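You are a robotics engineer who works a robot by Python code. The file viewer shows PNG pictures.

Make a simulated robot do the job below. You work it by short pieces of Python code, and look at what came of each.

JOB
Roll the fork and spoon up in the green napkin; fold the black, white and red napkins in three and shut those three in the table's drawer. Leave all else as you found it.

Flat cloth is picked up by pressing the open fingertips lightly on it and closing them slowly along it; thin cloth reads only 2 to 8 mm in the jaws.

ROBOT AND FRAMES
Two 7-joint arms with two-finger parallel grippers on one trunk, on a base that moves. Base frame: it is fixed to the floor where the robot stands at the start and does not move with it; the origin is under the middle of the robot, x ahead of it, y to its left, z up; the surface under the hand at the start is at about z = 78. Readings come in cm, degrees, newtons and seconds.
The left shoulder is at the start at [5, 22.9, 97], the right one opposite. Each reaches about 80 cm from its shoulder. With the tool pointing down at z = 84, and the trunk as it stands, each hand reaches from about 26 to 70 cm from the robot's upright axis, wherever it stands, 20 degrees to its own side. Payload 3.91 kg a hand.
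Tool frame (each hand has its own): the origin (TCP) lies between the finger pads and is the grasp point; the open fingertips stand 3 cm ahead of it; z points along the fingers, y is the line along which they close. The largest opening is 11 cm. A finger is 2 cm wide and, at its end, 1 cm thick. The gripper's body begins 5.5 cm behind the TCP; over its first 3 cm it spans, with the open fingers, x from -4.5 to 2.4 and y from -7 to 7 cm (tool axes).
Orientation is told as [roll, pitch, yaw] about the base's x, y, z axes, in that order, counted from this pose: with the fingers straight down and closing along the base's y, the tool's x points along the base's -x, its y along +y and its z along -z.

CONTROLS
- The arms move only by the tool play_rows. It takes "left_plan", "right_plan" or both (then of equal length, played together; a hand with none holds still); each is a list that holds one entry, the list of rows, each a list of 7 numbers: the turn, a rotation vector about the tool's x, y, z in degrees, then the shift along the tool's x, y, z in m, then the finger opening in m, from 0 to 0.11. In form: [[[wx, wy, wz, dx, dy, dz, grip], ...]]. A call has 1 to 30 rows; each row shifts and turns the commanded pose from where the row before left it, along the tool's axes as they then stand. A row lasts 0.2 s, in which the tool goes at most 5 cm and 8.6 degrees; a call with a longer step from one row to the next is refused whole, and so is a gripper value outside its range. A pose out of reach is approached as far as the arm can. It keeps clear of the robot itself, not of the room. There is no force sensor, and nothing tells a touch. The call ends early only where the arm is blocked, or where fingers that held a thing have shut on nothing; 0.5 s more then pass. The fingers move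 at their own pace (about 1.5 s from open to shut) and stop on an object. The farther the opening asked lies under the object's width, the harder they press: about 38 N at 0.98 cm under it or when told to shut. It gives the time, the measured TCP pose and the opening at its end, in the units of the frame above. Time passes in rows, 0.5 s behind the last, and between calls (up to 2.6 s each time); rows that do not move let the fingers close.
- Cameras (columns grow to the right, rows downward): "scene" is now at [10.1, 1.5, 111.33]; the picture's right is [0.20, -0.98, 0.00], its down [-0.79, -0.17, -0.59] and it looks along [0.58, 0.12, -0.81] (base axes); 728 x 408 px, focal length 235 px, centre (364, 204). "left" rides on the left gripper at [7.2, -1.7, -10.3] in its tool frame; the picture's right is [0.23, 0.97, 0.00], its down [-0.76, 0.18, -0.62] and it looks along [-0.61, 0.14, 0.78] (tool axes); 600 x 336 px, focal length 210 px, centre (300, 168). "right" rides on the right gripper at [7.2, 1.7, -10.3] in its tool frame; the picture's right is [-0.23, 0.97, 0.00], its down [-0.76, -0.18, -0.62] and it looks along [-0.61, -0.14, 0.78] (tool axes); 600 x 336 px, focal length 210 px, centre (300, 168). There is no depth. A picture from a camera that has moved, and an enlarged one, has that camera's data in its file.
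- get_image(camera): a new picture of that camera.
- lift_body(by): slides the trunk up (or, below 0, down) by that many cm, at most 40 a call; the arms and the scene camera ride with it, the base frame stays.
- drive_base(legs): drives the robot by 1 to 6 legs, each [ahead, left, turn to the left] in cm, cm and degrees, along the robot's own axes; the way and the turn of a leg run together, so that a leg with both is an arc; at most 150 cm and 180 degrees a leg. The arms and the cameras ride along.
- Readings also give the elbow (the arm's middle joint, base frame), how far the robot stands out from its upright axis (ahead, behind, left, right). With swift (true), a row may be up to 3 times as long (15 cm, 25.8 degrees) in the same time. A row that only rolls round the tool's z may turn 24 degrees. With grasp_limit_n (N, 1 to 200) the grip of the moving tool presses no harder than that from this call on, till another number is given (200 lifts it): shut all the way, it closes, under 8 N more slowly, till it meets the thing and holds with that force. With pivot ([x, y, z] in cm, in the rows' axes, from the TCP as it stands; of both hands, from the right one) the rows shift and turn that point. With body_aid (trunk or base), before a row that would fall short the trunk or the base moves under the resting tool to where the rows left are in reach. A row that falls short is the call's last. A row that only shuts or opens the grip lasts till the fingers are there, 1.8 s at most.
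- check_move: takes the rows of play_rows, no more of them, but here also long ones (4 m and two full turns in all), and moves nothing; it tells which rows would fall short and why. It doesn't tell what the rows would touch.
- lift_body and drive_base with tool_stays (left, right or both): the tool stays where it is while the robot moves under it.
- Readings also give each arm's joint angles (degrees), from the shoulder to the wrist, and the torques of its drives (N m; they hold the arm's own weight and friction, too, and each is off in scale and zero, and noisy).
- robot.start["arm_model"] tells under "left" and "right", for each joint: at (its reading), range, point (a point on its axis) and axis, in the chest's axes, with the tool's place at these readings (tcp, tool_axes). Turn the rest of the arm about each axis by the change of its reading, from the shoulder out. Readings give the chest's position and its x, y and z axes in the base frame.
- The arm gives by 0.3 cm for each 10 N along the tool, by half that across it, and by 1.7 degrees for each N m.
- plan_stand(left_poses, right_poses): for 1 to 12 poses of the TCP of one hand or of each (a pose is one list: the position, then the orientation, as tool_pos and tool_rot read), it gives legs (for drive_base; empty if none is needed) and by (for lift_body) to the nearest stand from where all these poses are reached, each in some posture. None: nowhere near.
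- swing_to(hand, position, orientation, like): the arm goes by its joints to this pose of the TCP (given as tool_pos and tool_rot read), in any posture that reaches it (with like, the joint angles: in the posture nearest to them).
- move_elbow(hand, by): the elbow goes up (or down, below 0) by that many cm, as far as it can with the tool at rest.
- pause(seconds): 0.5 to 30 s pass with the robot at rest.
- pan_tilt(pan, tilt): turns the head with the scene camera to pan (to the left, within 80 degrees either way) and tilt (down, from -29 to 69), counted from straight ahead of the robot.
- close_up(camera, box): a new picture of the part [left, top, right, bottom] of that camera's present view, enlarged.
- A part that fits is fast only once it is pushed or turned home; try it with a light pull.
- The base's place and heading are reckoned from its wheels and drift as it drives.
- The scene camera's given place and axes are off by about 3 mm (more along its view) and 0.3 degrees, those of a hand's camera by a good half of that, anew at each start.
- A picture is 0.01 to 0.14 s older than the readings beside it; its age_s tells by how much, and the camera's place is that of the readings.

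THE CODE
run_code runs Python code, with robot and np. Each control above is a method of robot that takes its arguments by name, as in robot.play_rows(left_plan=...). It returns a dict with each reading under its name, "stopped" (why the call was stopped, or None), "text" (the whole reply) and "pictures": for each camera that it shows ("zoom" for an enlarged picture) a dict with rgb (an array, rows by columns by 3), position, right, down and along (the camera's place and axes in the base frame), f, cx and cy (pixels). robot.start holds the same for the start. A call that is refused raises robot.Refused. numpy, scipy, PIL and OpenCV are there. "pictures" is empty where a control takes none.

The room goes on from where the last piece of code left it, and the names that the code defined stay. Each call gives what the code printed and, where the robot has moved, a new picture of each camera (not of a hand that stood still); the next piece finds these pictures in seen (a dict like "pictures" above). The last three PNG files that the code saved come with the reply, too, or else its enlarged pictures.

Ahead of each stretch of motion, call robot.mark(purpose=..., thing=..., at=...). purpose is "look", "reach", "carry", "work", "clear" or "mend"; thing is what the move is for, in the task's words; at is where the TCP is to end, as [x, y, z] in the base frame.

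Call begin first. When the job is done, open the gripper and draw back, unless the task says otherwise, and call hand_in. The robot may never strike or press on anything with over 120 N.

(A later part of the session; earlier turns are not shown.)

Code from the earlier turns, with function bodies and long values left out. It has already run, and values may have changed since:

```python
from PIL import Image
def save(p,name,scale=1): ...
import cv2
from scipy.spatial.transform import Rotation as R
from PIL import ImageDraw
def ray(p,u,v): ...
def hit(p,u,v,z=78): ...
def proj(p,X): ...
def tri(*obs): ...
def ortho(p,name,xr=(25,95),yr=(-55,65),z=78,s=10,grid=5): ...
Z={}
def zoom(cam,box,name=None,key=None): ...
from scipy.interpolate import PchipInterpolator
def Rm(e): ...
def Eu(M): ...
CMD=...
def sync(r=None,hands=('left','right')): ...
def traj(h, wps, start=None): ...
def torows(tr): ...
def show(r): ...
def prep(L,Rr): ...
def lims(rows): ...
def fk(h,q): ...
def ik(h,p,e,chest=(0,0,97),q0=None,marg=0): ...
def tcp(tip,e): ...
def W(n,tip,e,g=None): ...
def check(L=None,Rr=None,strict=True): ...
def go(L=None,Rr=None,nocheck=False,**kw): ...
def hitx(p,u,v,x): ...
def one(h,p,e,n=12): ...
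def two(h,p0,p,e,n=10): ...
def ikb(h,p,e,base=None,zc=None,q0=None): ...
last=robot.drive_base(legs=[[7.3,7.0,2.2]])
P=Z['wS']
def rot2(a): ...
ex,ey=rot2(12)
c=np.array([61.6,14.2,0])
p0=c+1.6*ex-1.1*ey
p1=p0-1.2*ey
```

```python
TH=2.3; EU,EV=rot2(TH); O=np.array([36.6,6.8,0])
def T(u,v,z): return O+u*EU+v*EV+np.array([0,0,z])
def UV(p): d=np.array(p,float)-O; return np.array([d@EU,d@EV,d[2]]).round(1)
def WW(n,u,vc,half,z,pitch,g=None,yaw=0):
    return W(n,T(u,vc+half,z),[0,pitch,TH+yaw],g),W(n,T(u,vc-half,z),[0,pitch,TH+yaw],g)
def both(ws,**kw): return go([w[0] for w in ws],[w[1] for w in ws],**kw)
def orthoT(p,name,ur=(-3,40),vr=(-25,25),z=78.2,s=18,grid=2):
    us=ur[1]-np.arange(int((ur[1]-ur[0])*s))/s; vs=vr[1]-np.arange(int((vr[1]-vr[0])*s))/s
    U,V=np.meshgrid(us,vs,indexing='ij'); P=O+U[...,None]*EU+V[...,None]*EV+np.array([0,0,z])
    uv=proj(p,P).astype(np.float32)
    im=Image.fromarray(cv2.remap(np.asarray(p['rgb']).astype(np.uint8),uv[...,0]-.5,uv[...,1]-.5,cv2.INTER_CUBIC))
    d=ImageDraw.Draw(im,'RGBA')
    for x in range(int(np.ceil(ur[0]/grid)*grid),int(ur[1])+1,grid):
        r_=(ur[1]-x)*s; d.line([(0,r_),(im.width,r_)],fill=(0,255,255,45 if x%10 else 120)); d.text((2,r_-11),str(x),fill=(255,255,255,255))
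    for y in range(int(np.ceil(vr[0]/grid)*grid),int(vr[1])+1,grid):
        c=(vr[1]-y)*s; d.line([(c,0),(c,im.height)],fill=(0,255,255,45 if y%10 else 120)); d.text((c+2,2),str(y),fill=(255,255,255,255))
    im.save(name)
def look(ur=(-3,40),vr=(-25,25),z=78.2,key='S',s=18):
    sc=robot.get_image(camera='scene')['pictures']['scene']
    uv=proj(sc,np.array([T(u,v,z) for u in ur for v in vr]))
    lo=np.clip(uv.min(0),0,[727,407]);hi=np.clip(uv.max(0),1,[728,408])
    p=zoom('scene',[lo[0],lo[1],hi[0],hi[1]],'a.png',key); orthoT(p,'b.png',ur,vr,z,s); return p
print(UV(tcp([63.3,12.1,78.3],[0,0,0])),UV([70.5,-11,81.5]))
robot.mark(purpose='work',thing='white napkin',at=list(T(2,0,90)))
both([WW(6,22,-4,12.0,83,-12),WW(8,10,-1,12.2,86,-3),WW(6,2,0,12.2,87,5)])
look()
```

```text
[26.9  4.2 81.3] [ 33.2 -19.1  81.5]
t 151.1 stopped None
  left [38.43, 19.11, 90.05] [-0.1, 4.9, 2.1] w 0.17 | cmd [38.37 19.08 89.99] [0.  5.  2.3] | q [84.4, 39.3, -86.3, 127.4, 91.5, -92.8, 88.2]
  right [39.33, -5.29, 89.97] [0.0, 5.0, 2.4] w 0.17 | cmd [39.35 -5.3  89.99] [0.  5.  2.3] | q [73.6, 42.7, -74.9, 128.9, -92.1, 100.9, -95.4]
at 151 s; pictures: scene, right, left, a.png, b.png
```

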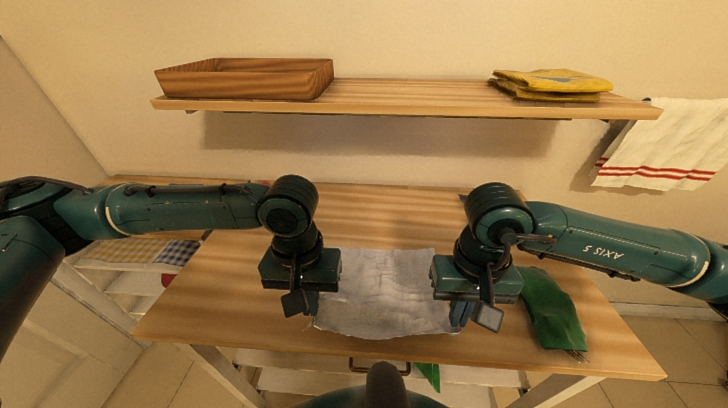

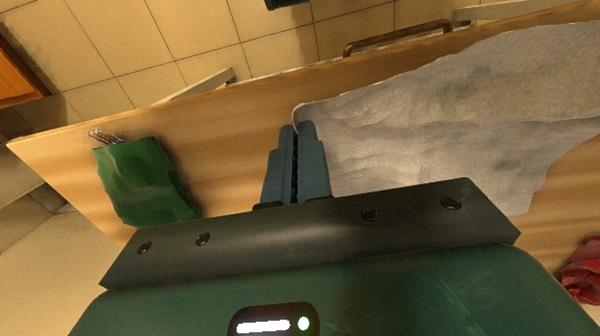

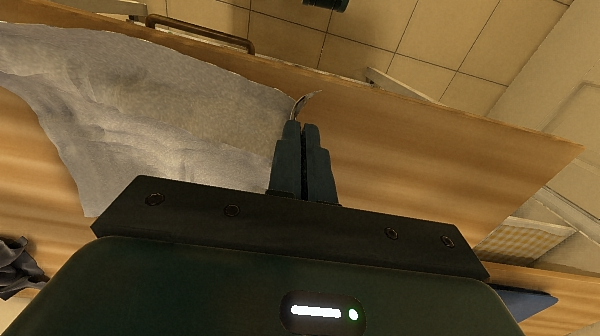

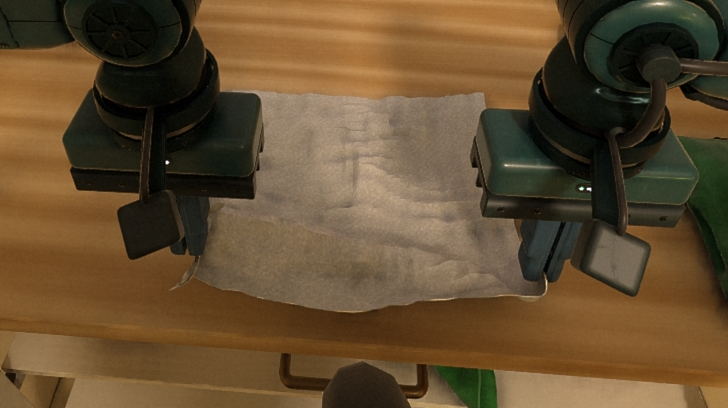

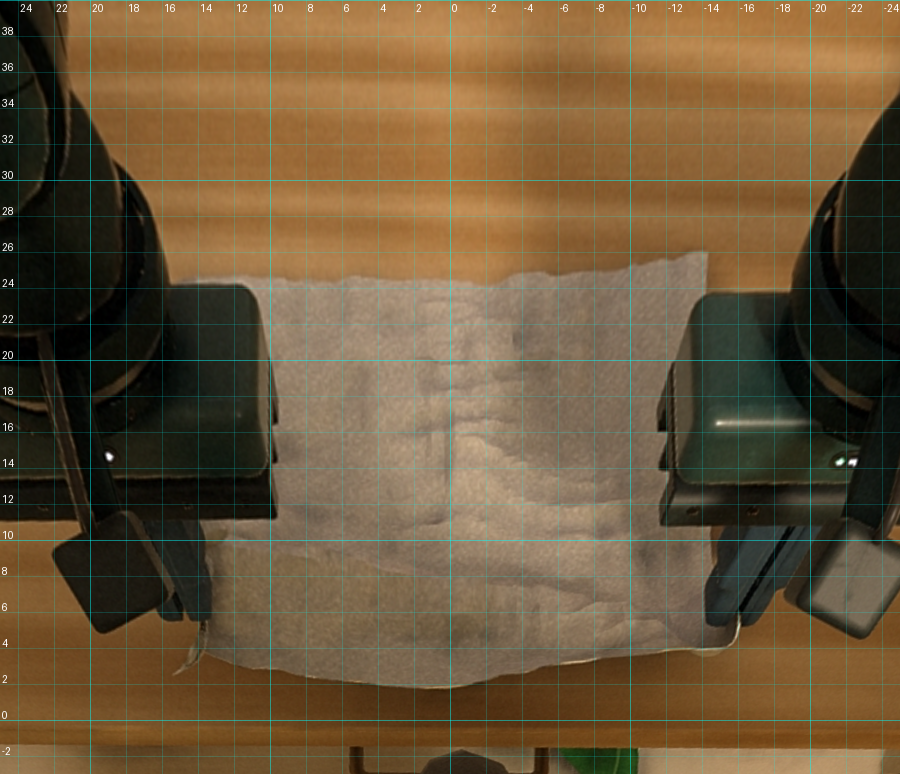

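```python
def match(pa,ua,pb,curve):
    curve=np.array(curve,float); best=None
    for a,b in zip(curve[:-1],curve[1:]):
        for t in np.linspace(0,1,25):
            q=a+(b-a)*t; X,e=tri((pa,*ua),(pb,*q))
            if best is None or e[0]<best[1]: best=(X,e[0])
    return best
P=Z['S'];Lp=seen['left'];Rp=seen['right']
pl=zoom('left',[0,0,360,202],'a.png'); pr=zoom('right',[240,0,600,202],'b.png')
print('FR',UV(hit(P,484,93,78.2)),UV(hit(Rp,527,211,78.2)),UV(hit(Lp,85,216,78.2)))
```

```text
FR [ 26.  -14.3  78.2] [25.1 16.6 78.2] [ 26.3 -15.2  78.2]
at 151 s; pictures: a.png, b.png
```

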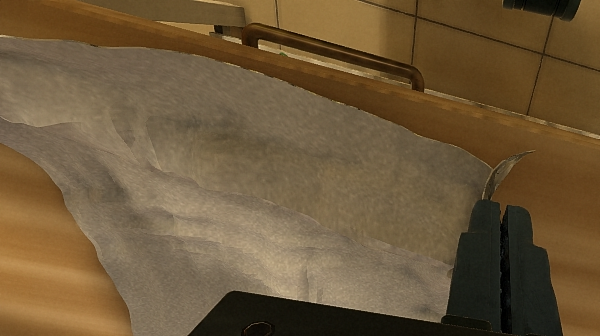

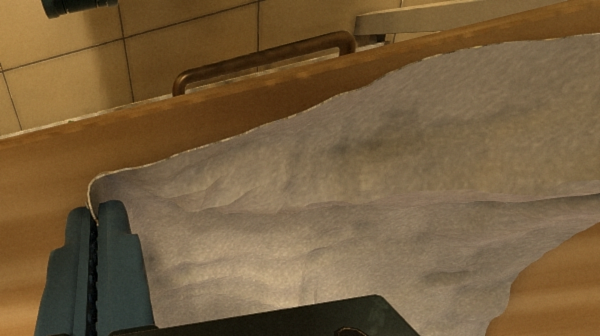

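```python
cl=[(487,166),(450,146),(400,127),(350,107),(300,88),(250,71),(200,57),(150,50),(100,47),(50,40),(0,36)]
for ua in [(240,291),(290,303),(355,312),(410,302),(460,297),(510,294)]:
    X,e=match(P,ua,pl,cl); print(ua,UV(X),e)
cr=[(100,175),(170,158),(230,137),(290,115),(340,95),(380,78),(420,60),(480,46),(540,38),(600,34)]
for ua in [(290,303),(355,312),(410,302),(460,297),(510,294)]:
    X,e=match(P,ua,pr,cr); print(ua,UV(X),e)
print('wheel',hit(Lp,326,6,5).round(1),hit(Rp,283,8,5).round(1),hit(Lp,326,6,15).round(1))
```

```text
(240, 291) [-0.2  8.4 85.3] 0.0
(290, 303) [-0.7  4.8 85.1] 0.0
(355, 312) [-1.2  0.3 85.6] 0.0
(410, 302) [-0.8 -3.3 86.9] 0.0
(460, 297) [ 0.1 -7.  85.3] 0.31
(510, 294) [  1.5 -11.4  81.7] 0.9
(290, 303) [-0.9  4.8 85.6] 0.0
(355, 312) [-0.3  0.2 83.5] 0.0
(410, 302) [-0.6 -3.4 86.3] 0.0
(460, 297) [-0.3 -6.7 86.8] 0.0
(510, 294) [-0.2 -9.9 87.6] 0.01
wheel [23.  26.3  5. ] [ 25.4 -10.6   5. ] [23.9 25.4 15. ]
at 151 s; pictures: none, as the robot has not moved
```

```python
robot.mark(purpose='work',thing='white napkin',at=list(T(9.5,0.3,83)))
both([WW(4,-0.5,0,12.5,86.5,7),WW(4,2,0.1,12.5,86.0,13),WW(4,6,0.2,12.5,84.0,21),WW(4,8.3,0.3,12.5,80.3,26)])
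look(ur=(-3,30))
```

```text
t 154.9 stopped None
  left [45.71, 20.01, 83.0] [0.1, 26.0, 2.5] w 0.14 | cmd [45.69 19.98 83.  ] [ 0.  26.   2.3] | q [76.5, 31.2, -89.7, 93.1, 101.1, -96.0, 62.9]
  right [46.67, -4.93, 82.95] [-0.1, 26.0, 2.4] w 0.17 | cmd [46.7 -5.  83. ] [ 0.  26.   2.3] | q [71.3, 33.0, -82.7, 93.8, -83.2, 101.0, -118.6]
at 155 s; pictures: scene, right, left, a.png, b.png
```

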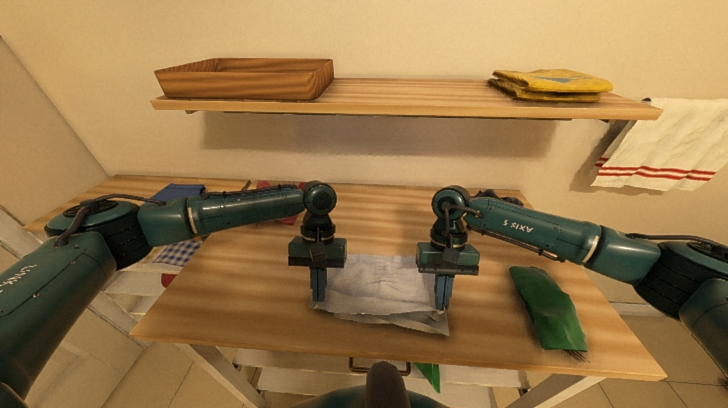

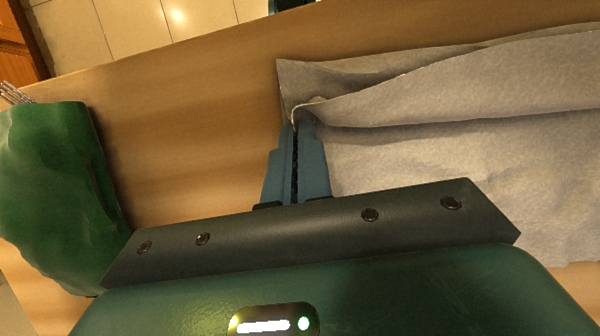

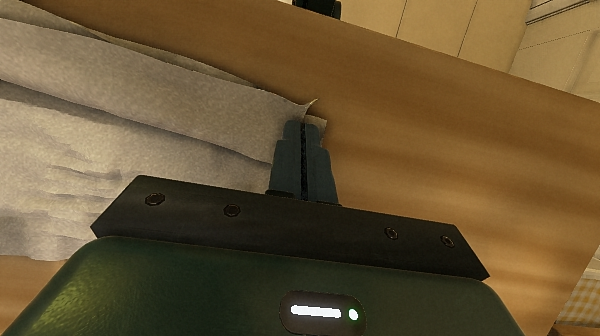

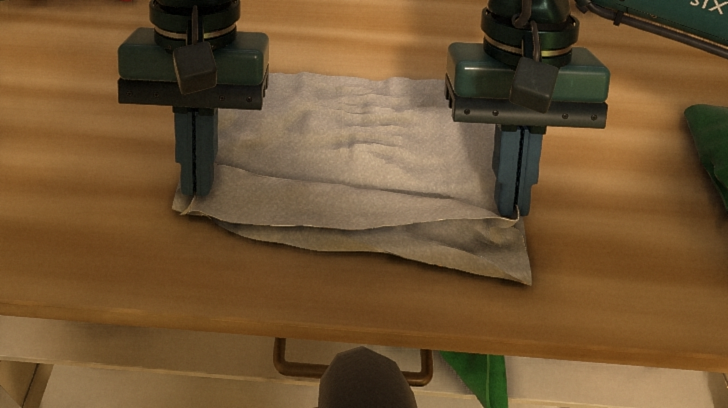

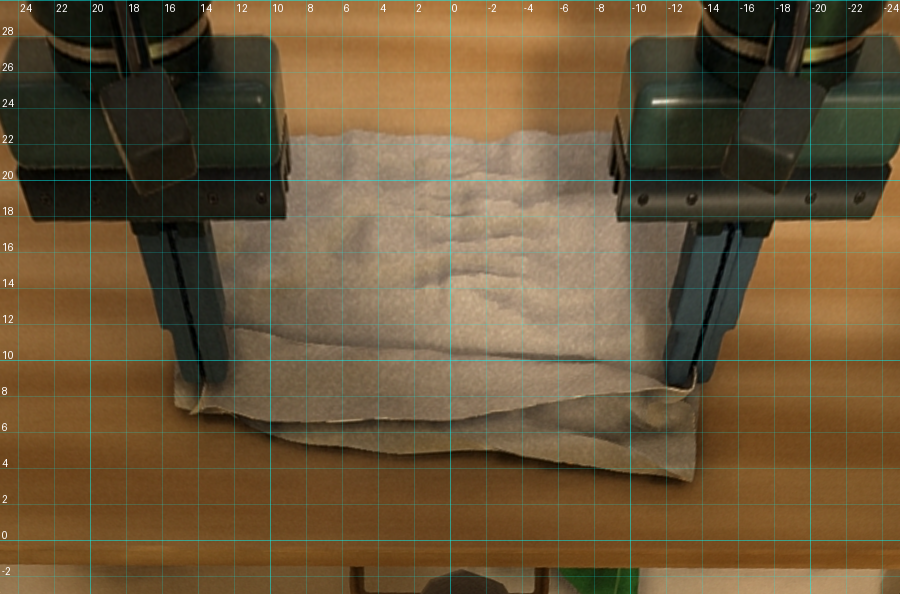

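```python
robot.mark(purpose='mend',thing='white napkin',at=list(T(8,1.5,111)))
ws=[WW(5,8,0.8,12.5,90,8),WW(9,8,1.5,12.5,109,-32)]
both(ws)
zoom('scene',[230,60,530,340],'a.png','S')
```

```text
t 158.3 stopped None
  left [42.48, 21.1, 111.64] [-0.1, -31.8, 2.4] w 0.17 | cmd [ 42.44  21.05 111.54] [  0.  -32.    2.3] | q [115.4, 41.9, -74.0, 130.7, 94.0, -102.0, 88.9]
  right [43.38, -3.85, 111.68] [-0.1, -32.1, 2.5] w 0.17 | cmd [ 43.45  -3.93 111.54] [  0.  -32.    2.3] | q [115.5, 40.1, -74.3, 130.2, -86.5, 101.8, -90.7]
at 159 s; pictures: scene, right, left, a.png
```

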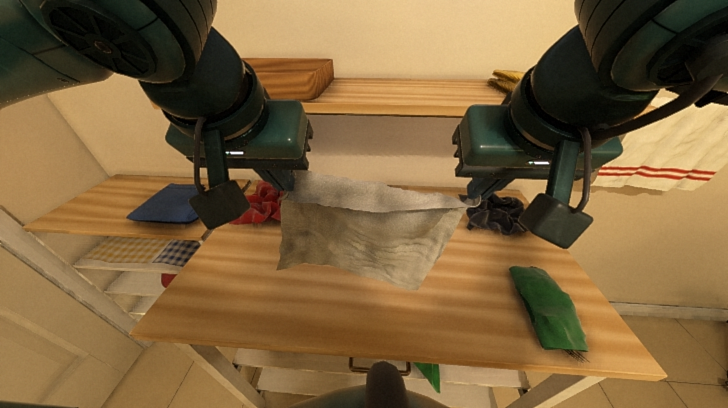

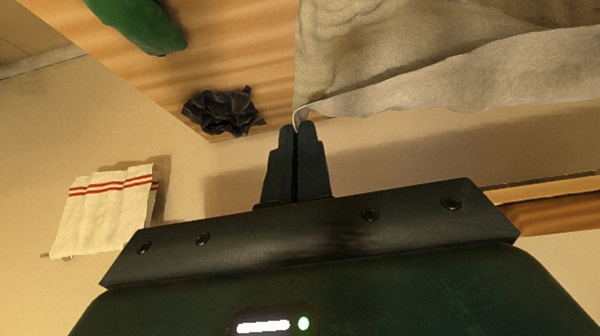

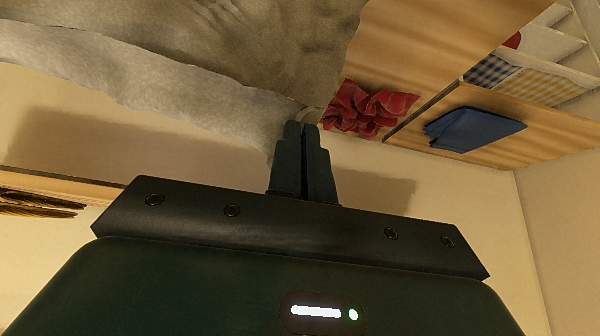

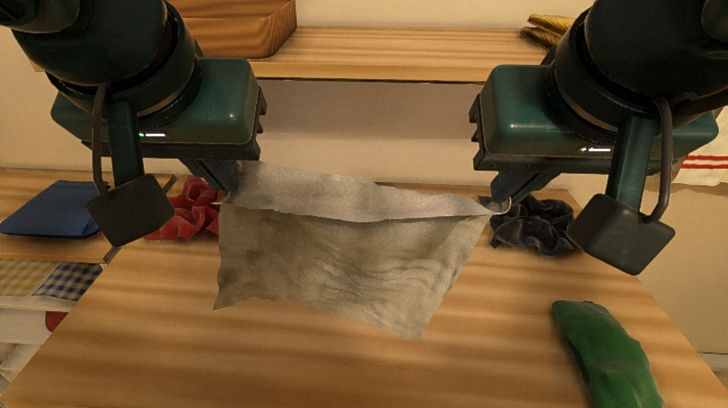

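```python
def W2(n,uL,uR,vc,half,z,pitch,g=None,zL=None):
    d=uL-uR; yaw=-np.degrees(np.arcsin(np.clip(d/(2*half),-1,1))); h=np.sqrt(half**2-(d/2)**2)
    return W(n,T(uL,vc+h,zL or z),[0,pitch,TH+yaw],g),W(n,T(uR,vc-h,z),[0,pitch,TH+yaw],g)
robot.mark(purpose='work',thing='white napkin',at=list(T(29,2,90)))
both([W2(4,8,10,1.5,12.5,103.5,-22,zL=102.5),W2(7,17,20,2,12.5,94.5,-10),W2(7,26,29,2,12.5,87,-5)])
look(ur=(0,42))
```

```text
t 163.9 stopped None
  left [61.82, 22.29, 90.09] [-0.1, -5.2, 9.1] w 0.17 | cmd [61.74 22.2  89.99] [ 0.  -5.   9.2] | q [90.3, 27.9, -91.5, 79.7, 86.1, -85.9, 59.2]
  right [65.74, -2.45, 90.04] [0.1, -5.2, 8.9] w 0.17 | cmd [65.74 -2.48 89.99] [ 0.  -5.   9.2] | q [89.9, 21.3, -91.1, 68.5, -92.9, 84.9, -139.6]
at 164 s; pictures: scene, right, left, a.png, b.png
```

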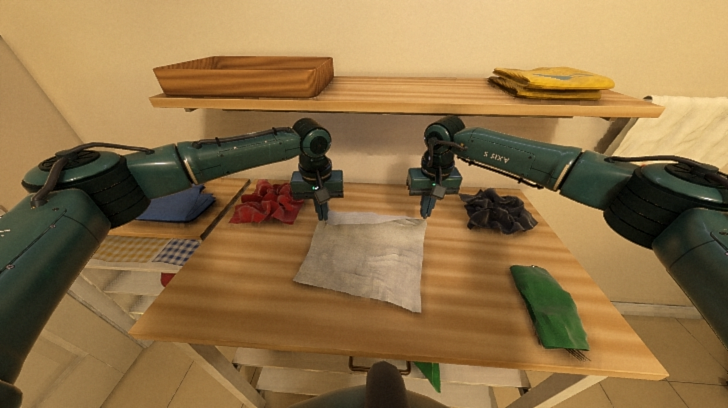

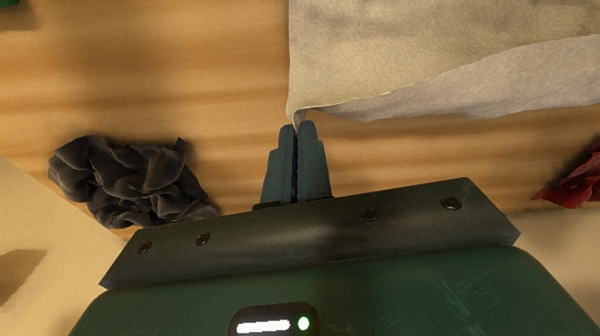

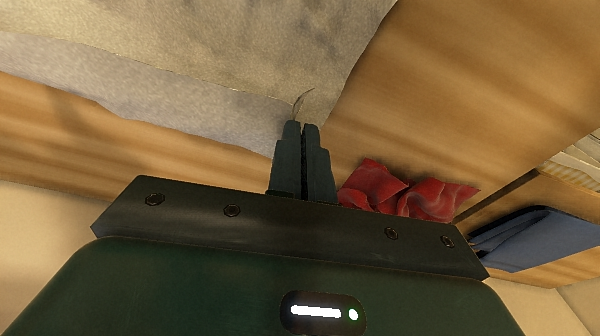

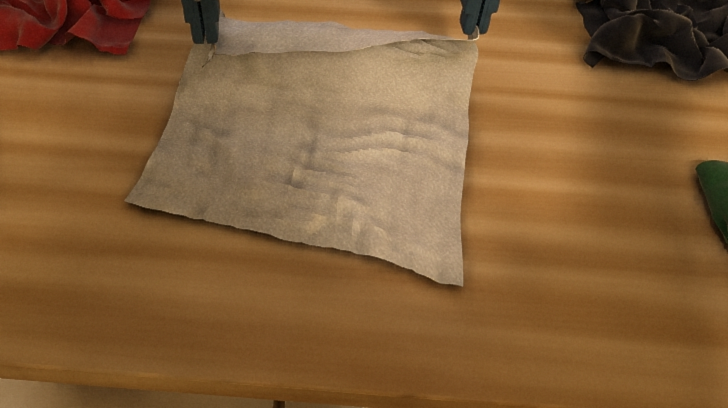

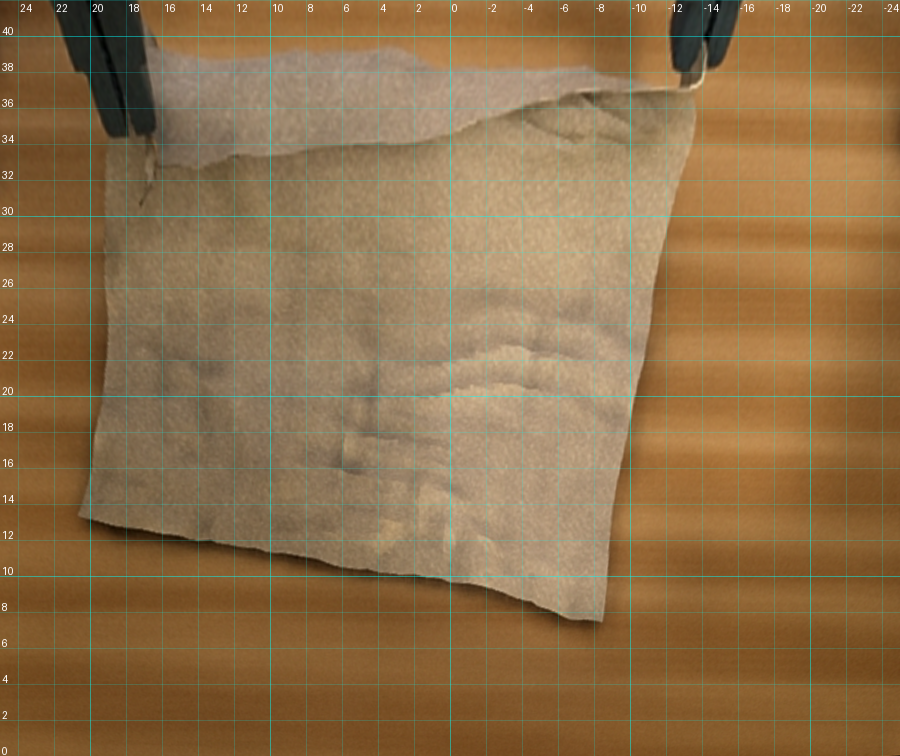

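```python
def shelf_clear(tr):
    out=[]
    for r in tr[1:]:
        M=Rm(r[3:6]); m=99
        for loc,rad in [((0,0,-19),4.2),((0,0,-14),5),((-2.5,5,-9),3),((-2.5,-5,-9),3),((7.2,0,-10.3),4),((0,0,2),1.5)]:
            u,v,z=UV(r[:3]+M@np.array(loc))
            d=np.hypot(max(29.8-u,0),max(110.3-z,z-114,0))-rad; m=min(m,d)
        out.append(m)
    return np.array(out)
_go2=go
def go(L=None,Rr=None,minclear=1.0,**kw):
    trs,_,_=prep(L,Rr)
    for h,t in trs.items():
        c=shelf_clear(t)
        if c.min()<3: print('shelf',h,c.round(1))
        if c.min()<minclear: raise RuntimeError('too near the shelf')
    return _go2(L,Rr,**kw)
print(last['chest position'])
robot.mark(purpose='work',thing='white napkin',at=list(T(34,-8.5,88)))
L=[W(5,T(26.2,14.5,86.3),[0,-33,TH+8]),W(5,T(26.8,14.8,86),[0,-36,TH+8])]
Rr=[W(5,T(29.6,-10.2,86.3),[0,-33,TH+8]),W(5,T(35,-8.7,85.7),[0,-36,TH+8])]
go(L,Rr,minclear=-1)
look(ur=(4,44))
```

```text
[7.21, 6.94, 109.59]
shelf right [1.8 4.4 6.6 7.9 8.5 8.7 8.5 8.  7.2 6. ]
t 166.6 stopped None
  left [61.16, 22.44, 88.51] [-0.3, -35.9, 10.4] w 0.17 | cmd [61.05 22.35 88.43] [  0.  -36.   10.3] | q [89.5, 35.2, -99.7, 104.9, 50.6, -75.1, 86.1]
  right [70.21, -0.75, 88.17] [0.1, -36.1, 10.1] w 0.17 | cmd [70.19 -0.8  88.13] [  0.  -36.   10.3] | q [86.1, 26.8, -95.1, 82.8, -122.9, 60.5, -121.8]
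at 167 s; pictures: scene, right, left, a.png, b.png
```

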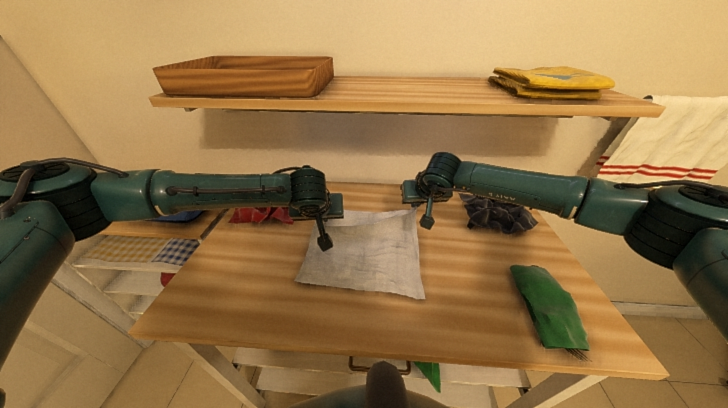

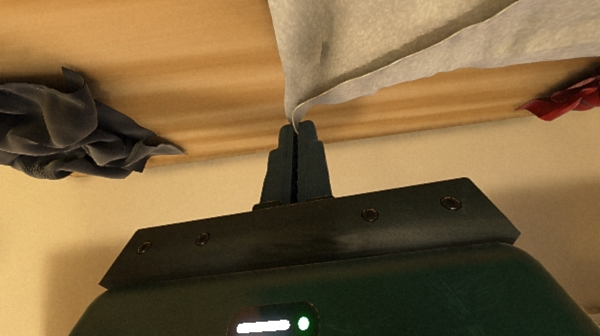

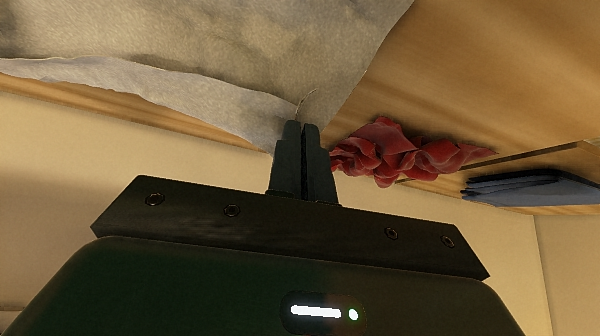

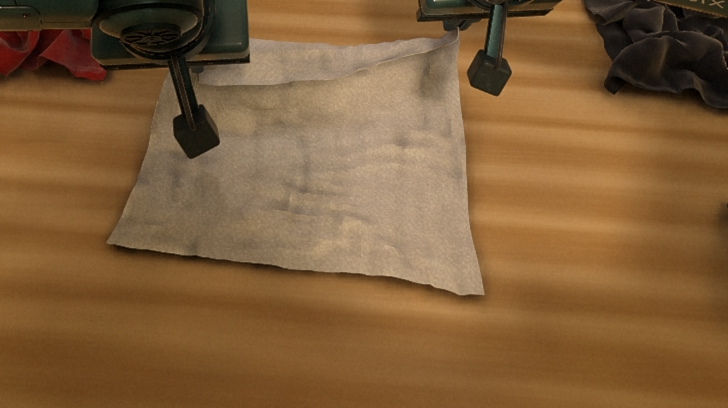

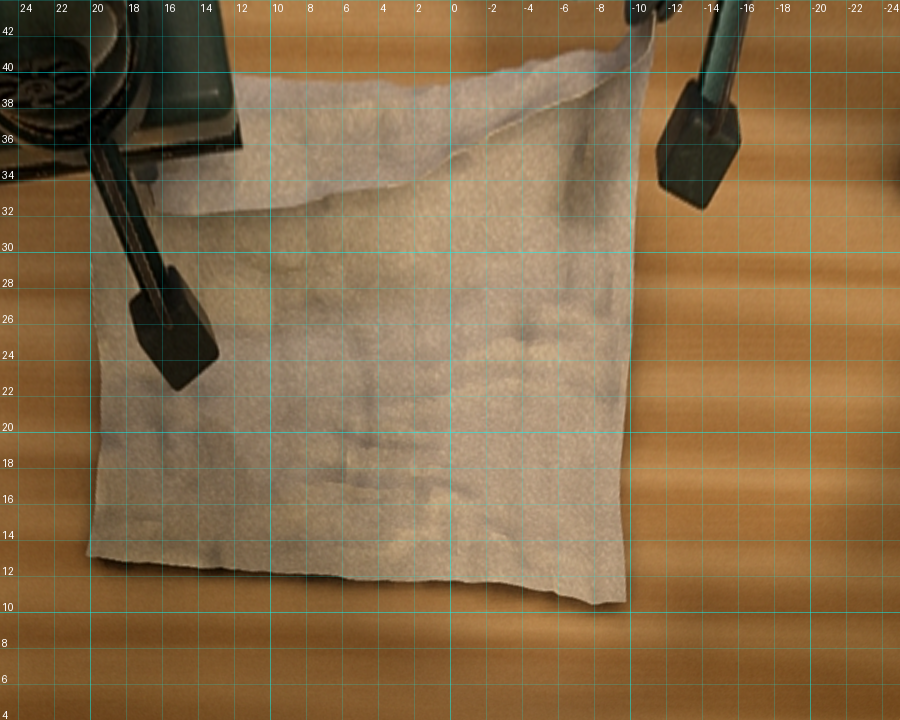

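```python
robot.mark(purpose='work',thing='white napkin',at=list(T(24,-8,82)))
L=[W(4,T(28.0,15.8,84.5),[0,-34,TH+3]),W(4,T(27.6,16.4,82),[0,-30,TH-1]),W(4,T(26.9,16.6,79.5),[0,-26,TH-3])]
Rr=[W(4,T(31.5,-8.7,85.3),[0,-34,TH+3]),W(4,T(26.8,-8.4,83),[0,-30,TH-1]),W(4,T(24.1,-8.2,79.5),[0,-26,TH-3])]
go(L,Rr)
look(ur=(4,44))
```

```text
t 169.5 stopped None
  left [61.61, 24.52, 82.23] [-0.1, -26.2, -0.4] w 0.17 | cmd [61.5  24.48 82.2 ] [  0.  -26.   -0.7] | q [84.1, 37.9, -100.7, 97.0, 59.0, -63.8, 66.4]
  right [59.73, -0.37, 82.28] [0.1, -26.2, -0.8] w 0.17 | cmd [59.69 -0.41 82.2 ] [  0.  -26.   -0.7] | q [81.5, 28.8, -97.8, 99.1, -125.8, 73.7, -99.2]
at 170 s; pictures: scene, right, left, a.png, b.png
```

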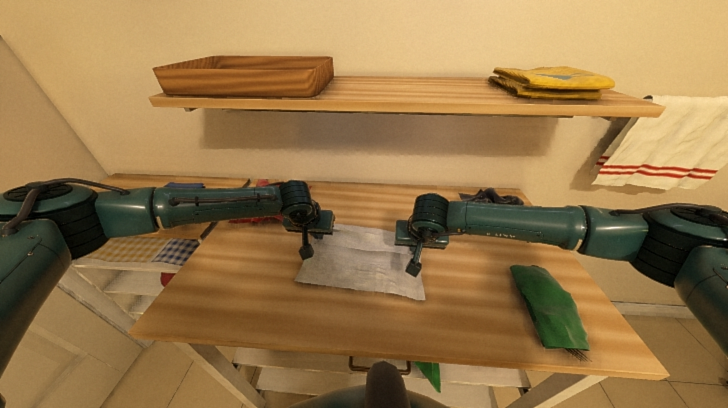

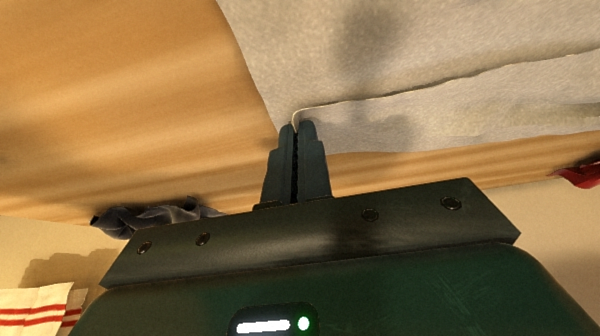

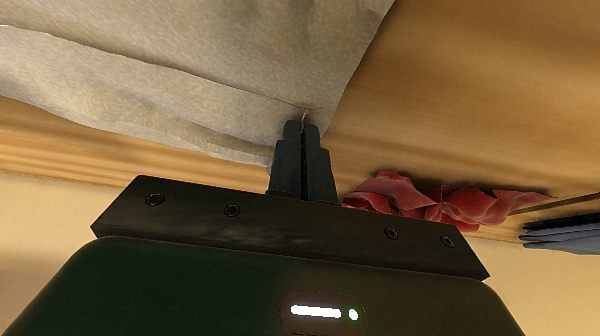

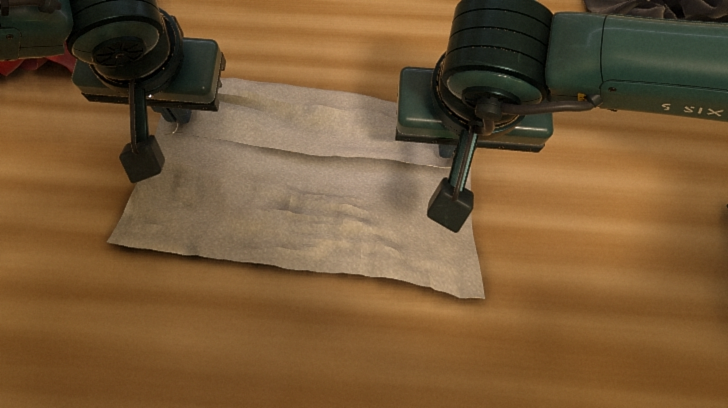

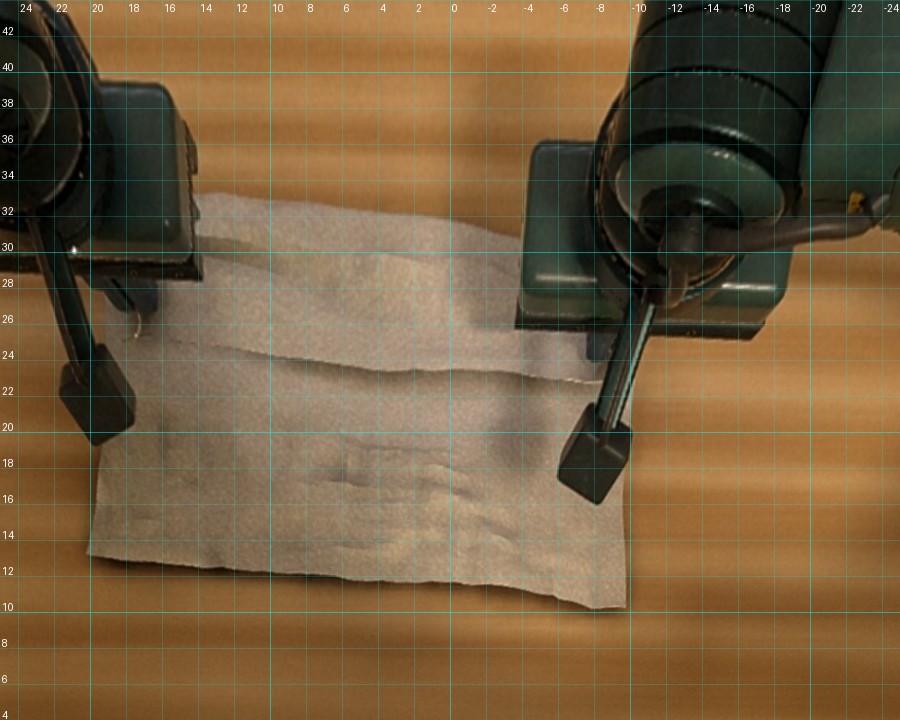

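```python
def WX(n,u,v,z,tilt,g=None,yaw=0): return W(n,T(u,v,z),[tilt,0,TH-90+yaw],g)
robot.mark(purpose='reach',thing='white napkin',at=list(T(11.5,-7.6,84)))
L=[W(3,T(25.6,16.7,79.2),[0,-25,TH-3]),(2,None,None,2.4),W(3,T(24.6,17.0,82.2),[0,-23,TH-6],2.6),WX(13,13.9,18.0,81.5,3,3.7,-4)]
Rr=[W(3,T(23.3,-8.2,79.2),[0,-25,TH-3]),(2,None,None,2.4),W(3,T(22.3,-8.4,82.2),[0,-23,TH-6],2.6),WX(13,11.5,-7.6,81.5,3,3.7,-4)]
print(lims(prep(L,Rr)[1]))
L[-1]=WX(16,13.9,18.0,81.5,3,3.7,-4);Rr[-1]=WX(16,11.5,-7.6,81.5,3,3.7,-4)
go(L,Rr)
look(ur=(4,44))
```

```text
{'left': (np.float64(1.51), np.float64(11.43)), 'right': (np.float64(1.51), np.float64(11.43))}
Traceback (most recent call last):
  File "code69", line 8, in <module>
    go(L,Rr)
    ~~^^^^^^
  File "code67", line 18, in go
    return _go2(L,Rr,**kw)
  File "code46", line 14, in go
    r=_go(L,Rr,**kw)
  File "code5", line 56, in go
    assert d<=5.0 and w<=8.6 or kw.get('swift'),(h,d,w)
           ^^^^^^^^^^^^^^^^^^^^^^^^^^^^^^^^^^^^
AssertionError: ('left', np.float64(1.51), np.float64(9.29))
at 170 s; pictures: scene
```

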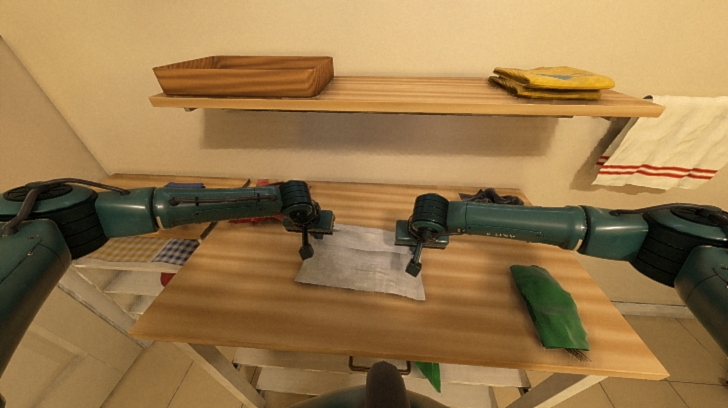

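```python
def dense(h,wps,k=10):
    c=CMD[h]; Tt=[0];V=[np.r_[c['p'],c['e'],c['g']]]
    for n,p,e,g in wps:
        v=V[-1].copy()
        if p is not None: v[:3]=p
        if e is not None: v[3:6]=e
        if g is not None: v[6]=g
        Tt.append(Tt[-1]+n);V.append(v)
    V=np.array(V);t=np.arange(Tt[-1]*k+1)/k
    out=PchipInterpolator(Tt,V,axis=0)(t); out[:,6]=np.interp(t,Tt,V[:,6]); return out
def prep(L,Rr):
    ds={h:dense(h,w) for h,w in(('left',L),('right',Rr)) if w is not None}
    n=max(len(t) for t in ds.values())
    for h in ds: ds[h]=np.vstack([ds[h]]+[ds[h][-1:]]*(n-len(ds[h])))
    dt=np.full(n-1,0.1)
    for t in ds.values():
        d=np.linalg.norm(np.diff(t[:,:3],axis=0),axis=1); Q=R.from_euler('xyz',t[:,3:6],degrees=True)
        w=np.degrees((Q[:-1].inv()*Q[1:]).magnitude()); dt=np.maximum(dt,np.maximum(d/4.6,w/8.2))
    s=np.r_[0,np.cumsum(dt)]; N=int(np.ceil(s[-1]-1e-6)); ss=np.linspace(0,s[-1],N+1)
    trs={h:np.stack([np.interp(ss,s,t[:,j]) for j in range(7)],1) for h,t in ds.items()}
    return trs,{h:torows(t) for h,t in trs.items()},N
L[-1]=WX(11,13.9,18.0,81.5,3,3.7,-4);Rr[-1]=WX(11,11.5,-7.6,81.5,3,3.7,-4)
go(L,Rr)
look(ur=(4,44))
```

```text
t 175.0 stopped None
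  left [49.67, 25.39, 84.54] [3.0, 0.0, -91.6] w 3.6 | cmd [49.61 25.35 84.5 ] [  3.    0.  -91.7] | q [92.8, 44.0, -105.0, 110.5, 84.5, -75.7, -26.4]
  right [48.21, -0.23, 84.59] [3.1, 0.1, -92.0] w 3.6 | cmd [48.24 -0.33 84.5 ] [  3.    0.  -91.7] | q [73.5, 31.6, -82.6, 110.5, -106.6, 93.0, -8.5]
at 175 s; pictures: scene, right, left, a.png, b.png
```

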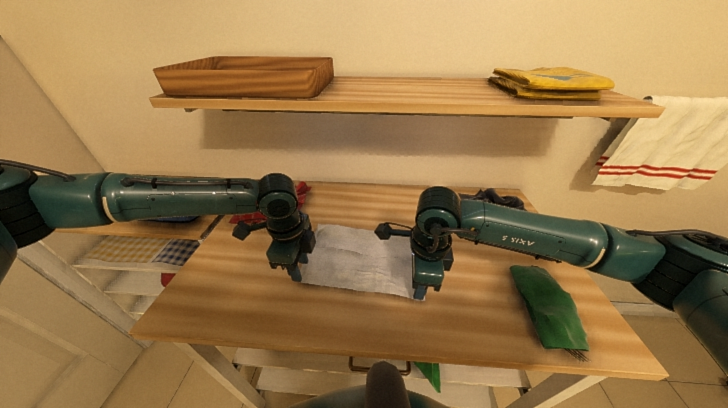

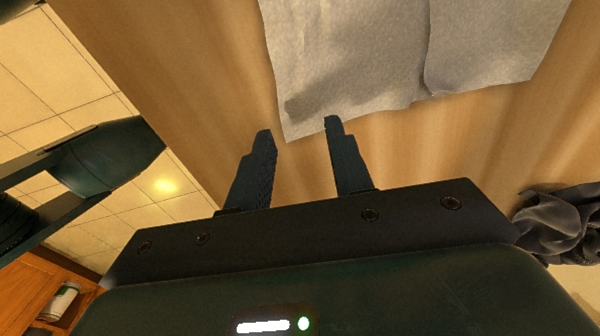

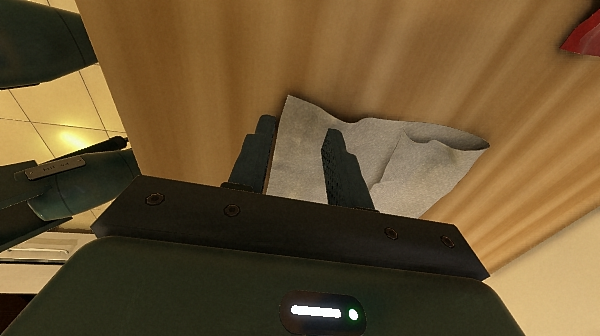

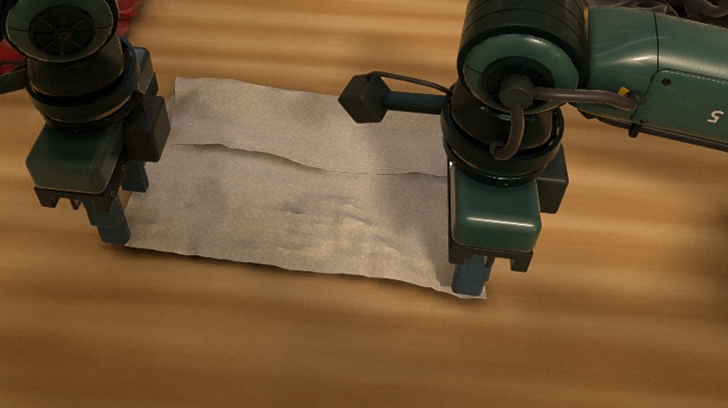

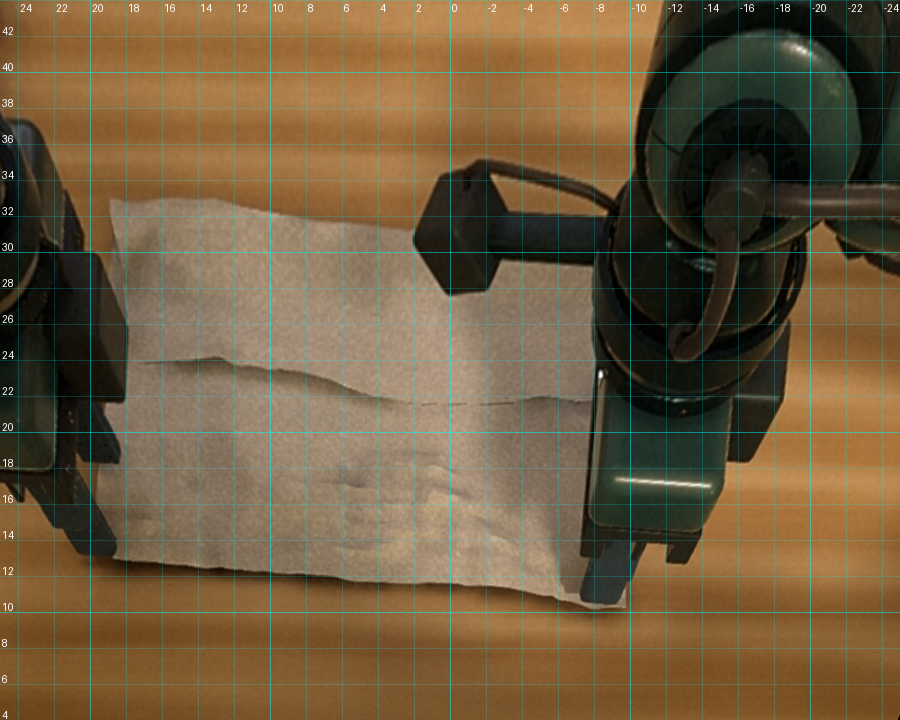

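```python
Lp=seen['left'];Rp=seen['right']
cL=UV(hit(Lp,288,95,78.2));cR=UV(hit(Rp,286,142,78.2))
print('L corner',cL,UV(hit(Lp,277,140,78.2)),'L fold end',UV(hit(Lp,490,147,78.7)),'R corner',cR,UV(hit(Rp,279,105,78.2)),'R flap corner',UV(hit(Rp,432,96,78.4)),'R fold end',UV(hit(Rp,531,80,78.7)))
uL=UV(hit(Lp,283,118,78.2))[0];uR=UV(hit(Rp,282,122,78.2))[0];print(uL,uR)
robot.mark(purpose='reach',thing='white napkin',at=list(T(uR+1,cR[1]+2,81.2)))
def pinchX(u,v,yaw,z=78.15): return [WX(4,u+1.05,v,z+0.05,4,3.6,yaw),(1,None,None,None),WX(7,u+1.7,v,z,1,0,yaw),(1,None,None,None)]
go(pinchX(uL,cL[1]-2.2,-4),pinchX(uR,cR[1]+2.2,-4),grasp_limit_n=30)
zoom('left',[200,50,420,190],'a.png');zoom('right',[200,50,420,190],'b.png')
```

```text
L corner [13.1 19.5 78.2] [12.6 15.3 78.2] L fold end [33.1 17.5 78.7] R corner [ 9.6 -9.7 78.2] [10.3 -6.2 78.2] R flap corner [22.4 -9.4 78.4] R fold end [ 29.9 -10.5  78.7]
12.9 10.0
t 177.7 stopped None
  left [50.54, 24.8, 81.32] [1.0, -0.2, -91.8] w 0.0 | cmd [50.44 24.67 81.15] [  1.    0.  -91.7] | q [88.6, 40.9, -105.6, 105.0, 83.8, -73.7, -28.6]
  right [48.56, -0.2, 81.29] [1.0, 0.0, -91.6] w 0.0 | cmd [48.54 -0.22 81.15] [  1.    0.  -91.7] | q [70.6, 30.7, -84.5, 106.6, -108.2, 90.2, -11.4]
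at 178 s; pictures: scene, right, left, a.png, b.png
```

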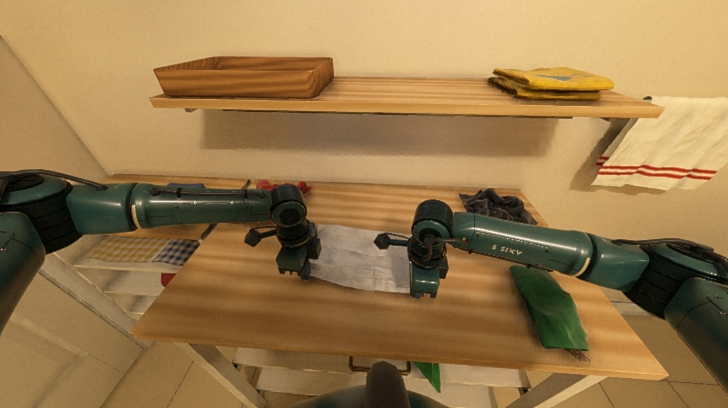

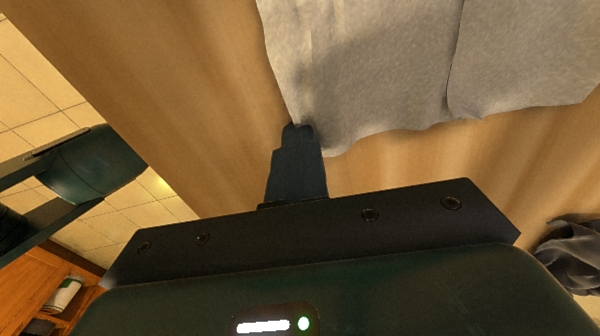

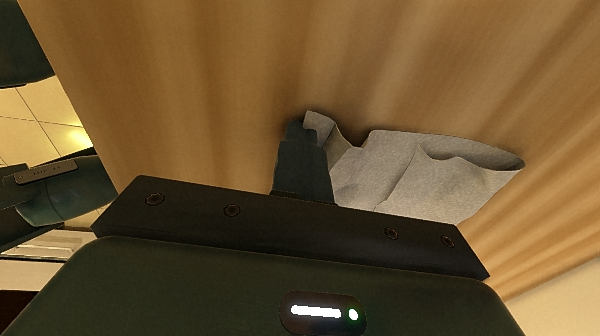

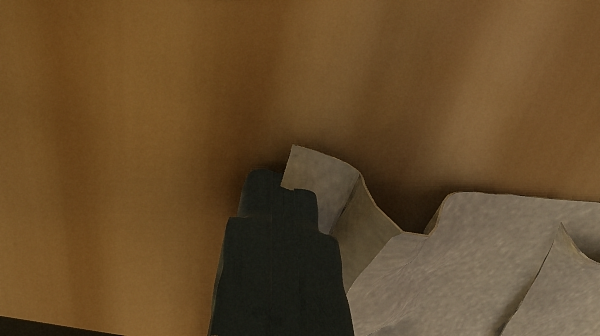

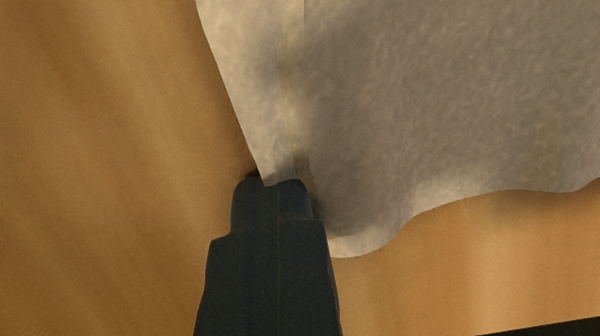

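```python
robot.mark(purpose='mend',thing='white napkin',at=list(T(uR+1,cR[1]+2,83)))
go([WX(2,uL+1.5,cL[1]-2.2,80,1,0.6,-4),WX(3,uL+1.2,cL[1]-2.2,80.5,0.5,3.7,-4)],[WX(2,uR+1.5,cR[1]+2.2,80,1,0.6,-4),WX(3,uR+1.2,cR[1]+2.2,80.5,0.5,3.7,-4)])
```

```text
t 179.1 stopped None
  left [50.06, 24.7, 83.59] [0.5, -0.3, -91.8] w 3.68 | cmd [49.97 24.65 83.5 ] [  0.5   0.  -91.7] | q [90.7, 41.7, -104.0, 106.9, 86.2, -76.5, -28.2]
  right [48.06, -0.19, 83.61] [0.6, -0.1, -91.6] w 3.68 | cmd [48.07 -0.24 83.5 ] [  0.5   0.  -91.7] | q [72.5, 31.0, -82.8, 108.6, -105.4, 92.8, -10.2]
at 179 s; pictures: scene, right, left
```

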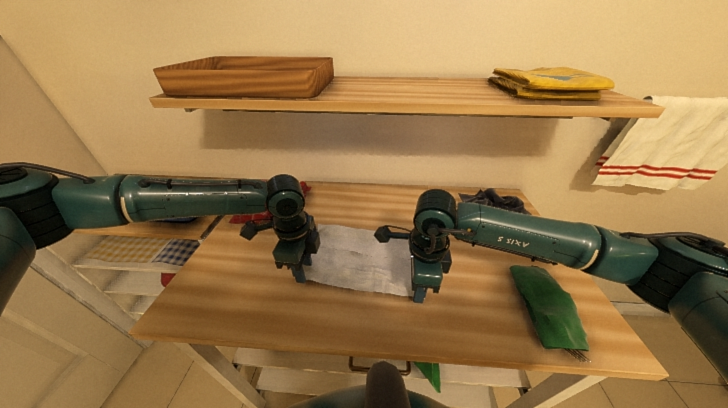

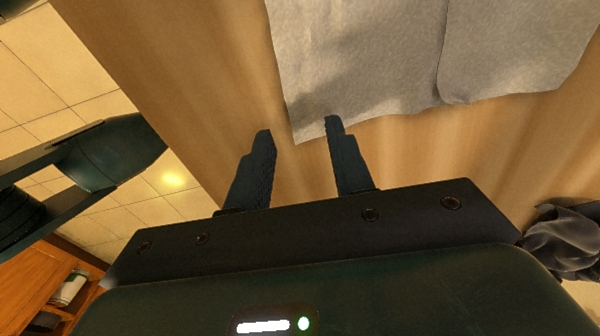

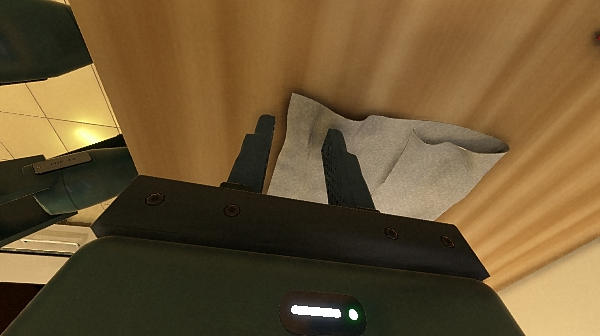

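```python
Lp=seen['left'];Rp=seen['right']
cL=UV(hit(Lp,292,93,78.3));cR=UV(hit(Rp,295,145,78.2))
uL=UV(hit(Lp,286,130,78.3))[0];uR=UV(hit(Rp,289,120,78.2))[0];print(cL,cR,uL,uR,'fold ends',UV(hit(Lp,509,151,78.7)),UV(hit(Rp,557,88,78.7)))
def pinchX(u,v,yaw,z=77.85,n=4): return [WX(n,u+1.2,v,z,0.3,3.7,yaw),(1,None,None,None),WX(7,u+1.5,v,z,0,0,yaw),(1,None,None,None)]
robot.mark(purpose='reach',thing='white napkin',at=list(T(uR+1.5,cR[1]+2.2,81.2)))
go(pinchX(uL,cL[1]-2.2,-4),pinchX(uR,cR[1]+2.2,-4),grasp_limit_n=30)
zoom('left',[200,50,420,190],'a.png');zoom('right',[200,50,420,190],'b.png')
```

```text
[13.4 19.4 78.3] [10.1 -9.7 78.2] 13.4 10.3 fold ends [33.1 17.4 78.7] [ 29.8 -10.4  78.7]
t 187.2 stopped None
  left [50.88, 24.6, 81.32] [0.1, -0.2, -91.7] w 0.2 | cmd [50.8  24.58 80.85] [  0.    0.  -91.7] | q [89.2, 39.8, -106.2, 103.3, 85.5, -73.7, -29.6]
  right [48.69, -0.16, 81.28] [0.3, 0.3, -91.6] w 0.17 | cmd [48.69 -0.22 80.85] [  0.    0.  -91.7] | q [70.7, 30.6, -84.3, 105.6, -107.3, 90.0, -12.2]
at 187 s; pictures: scene, right, left, a.png, b.png
```

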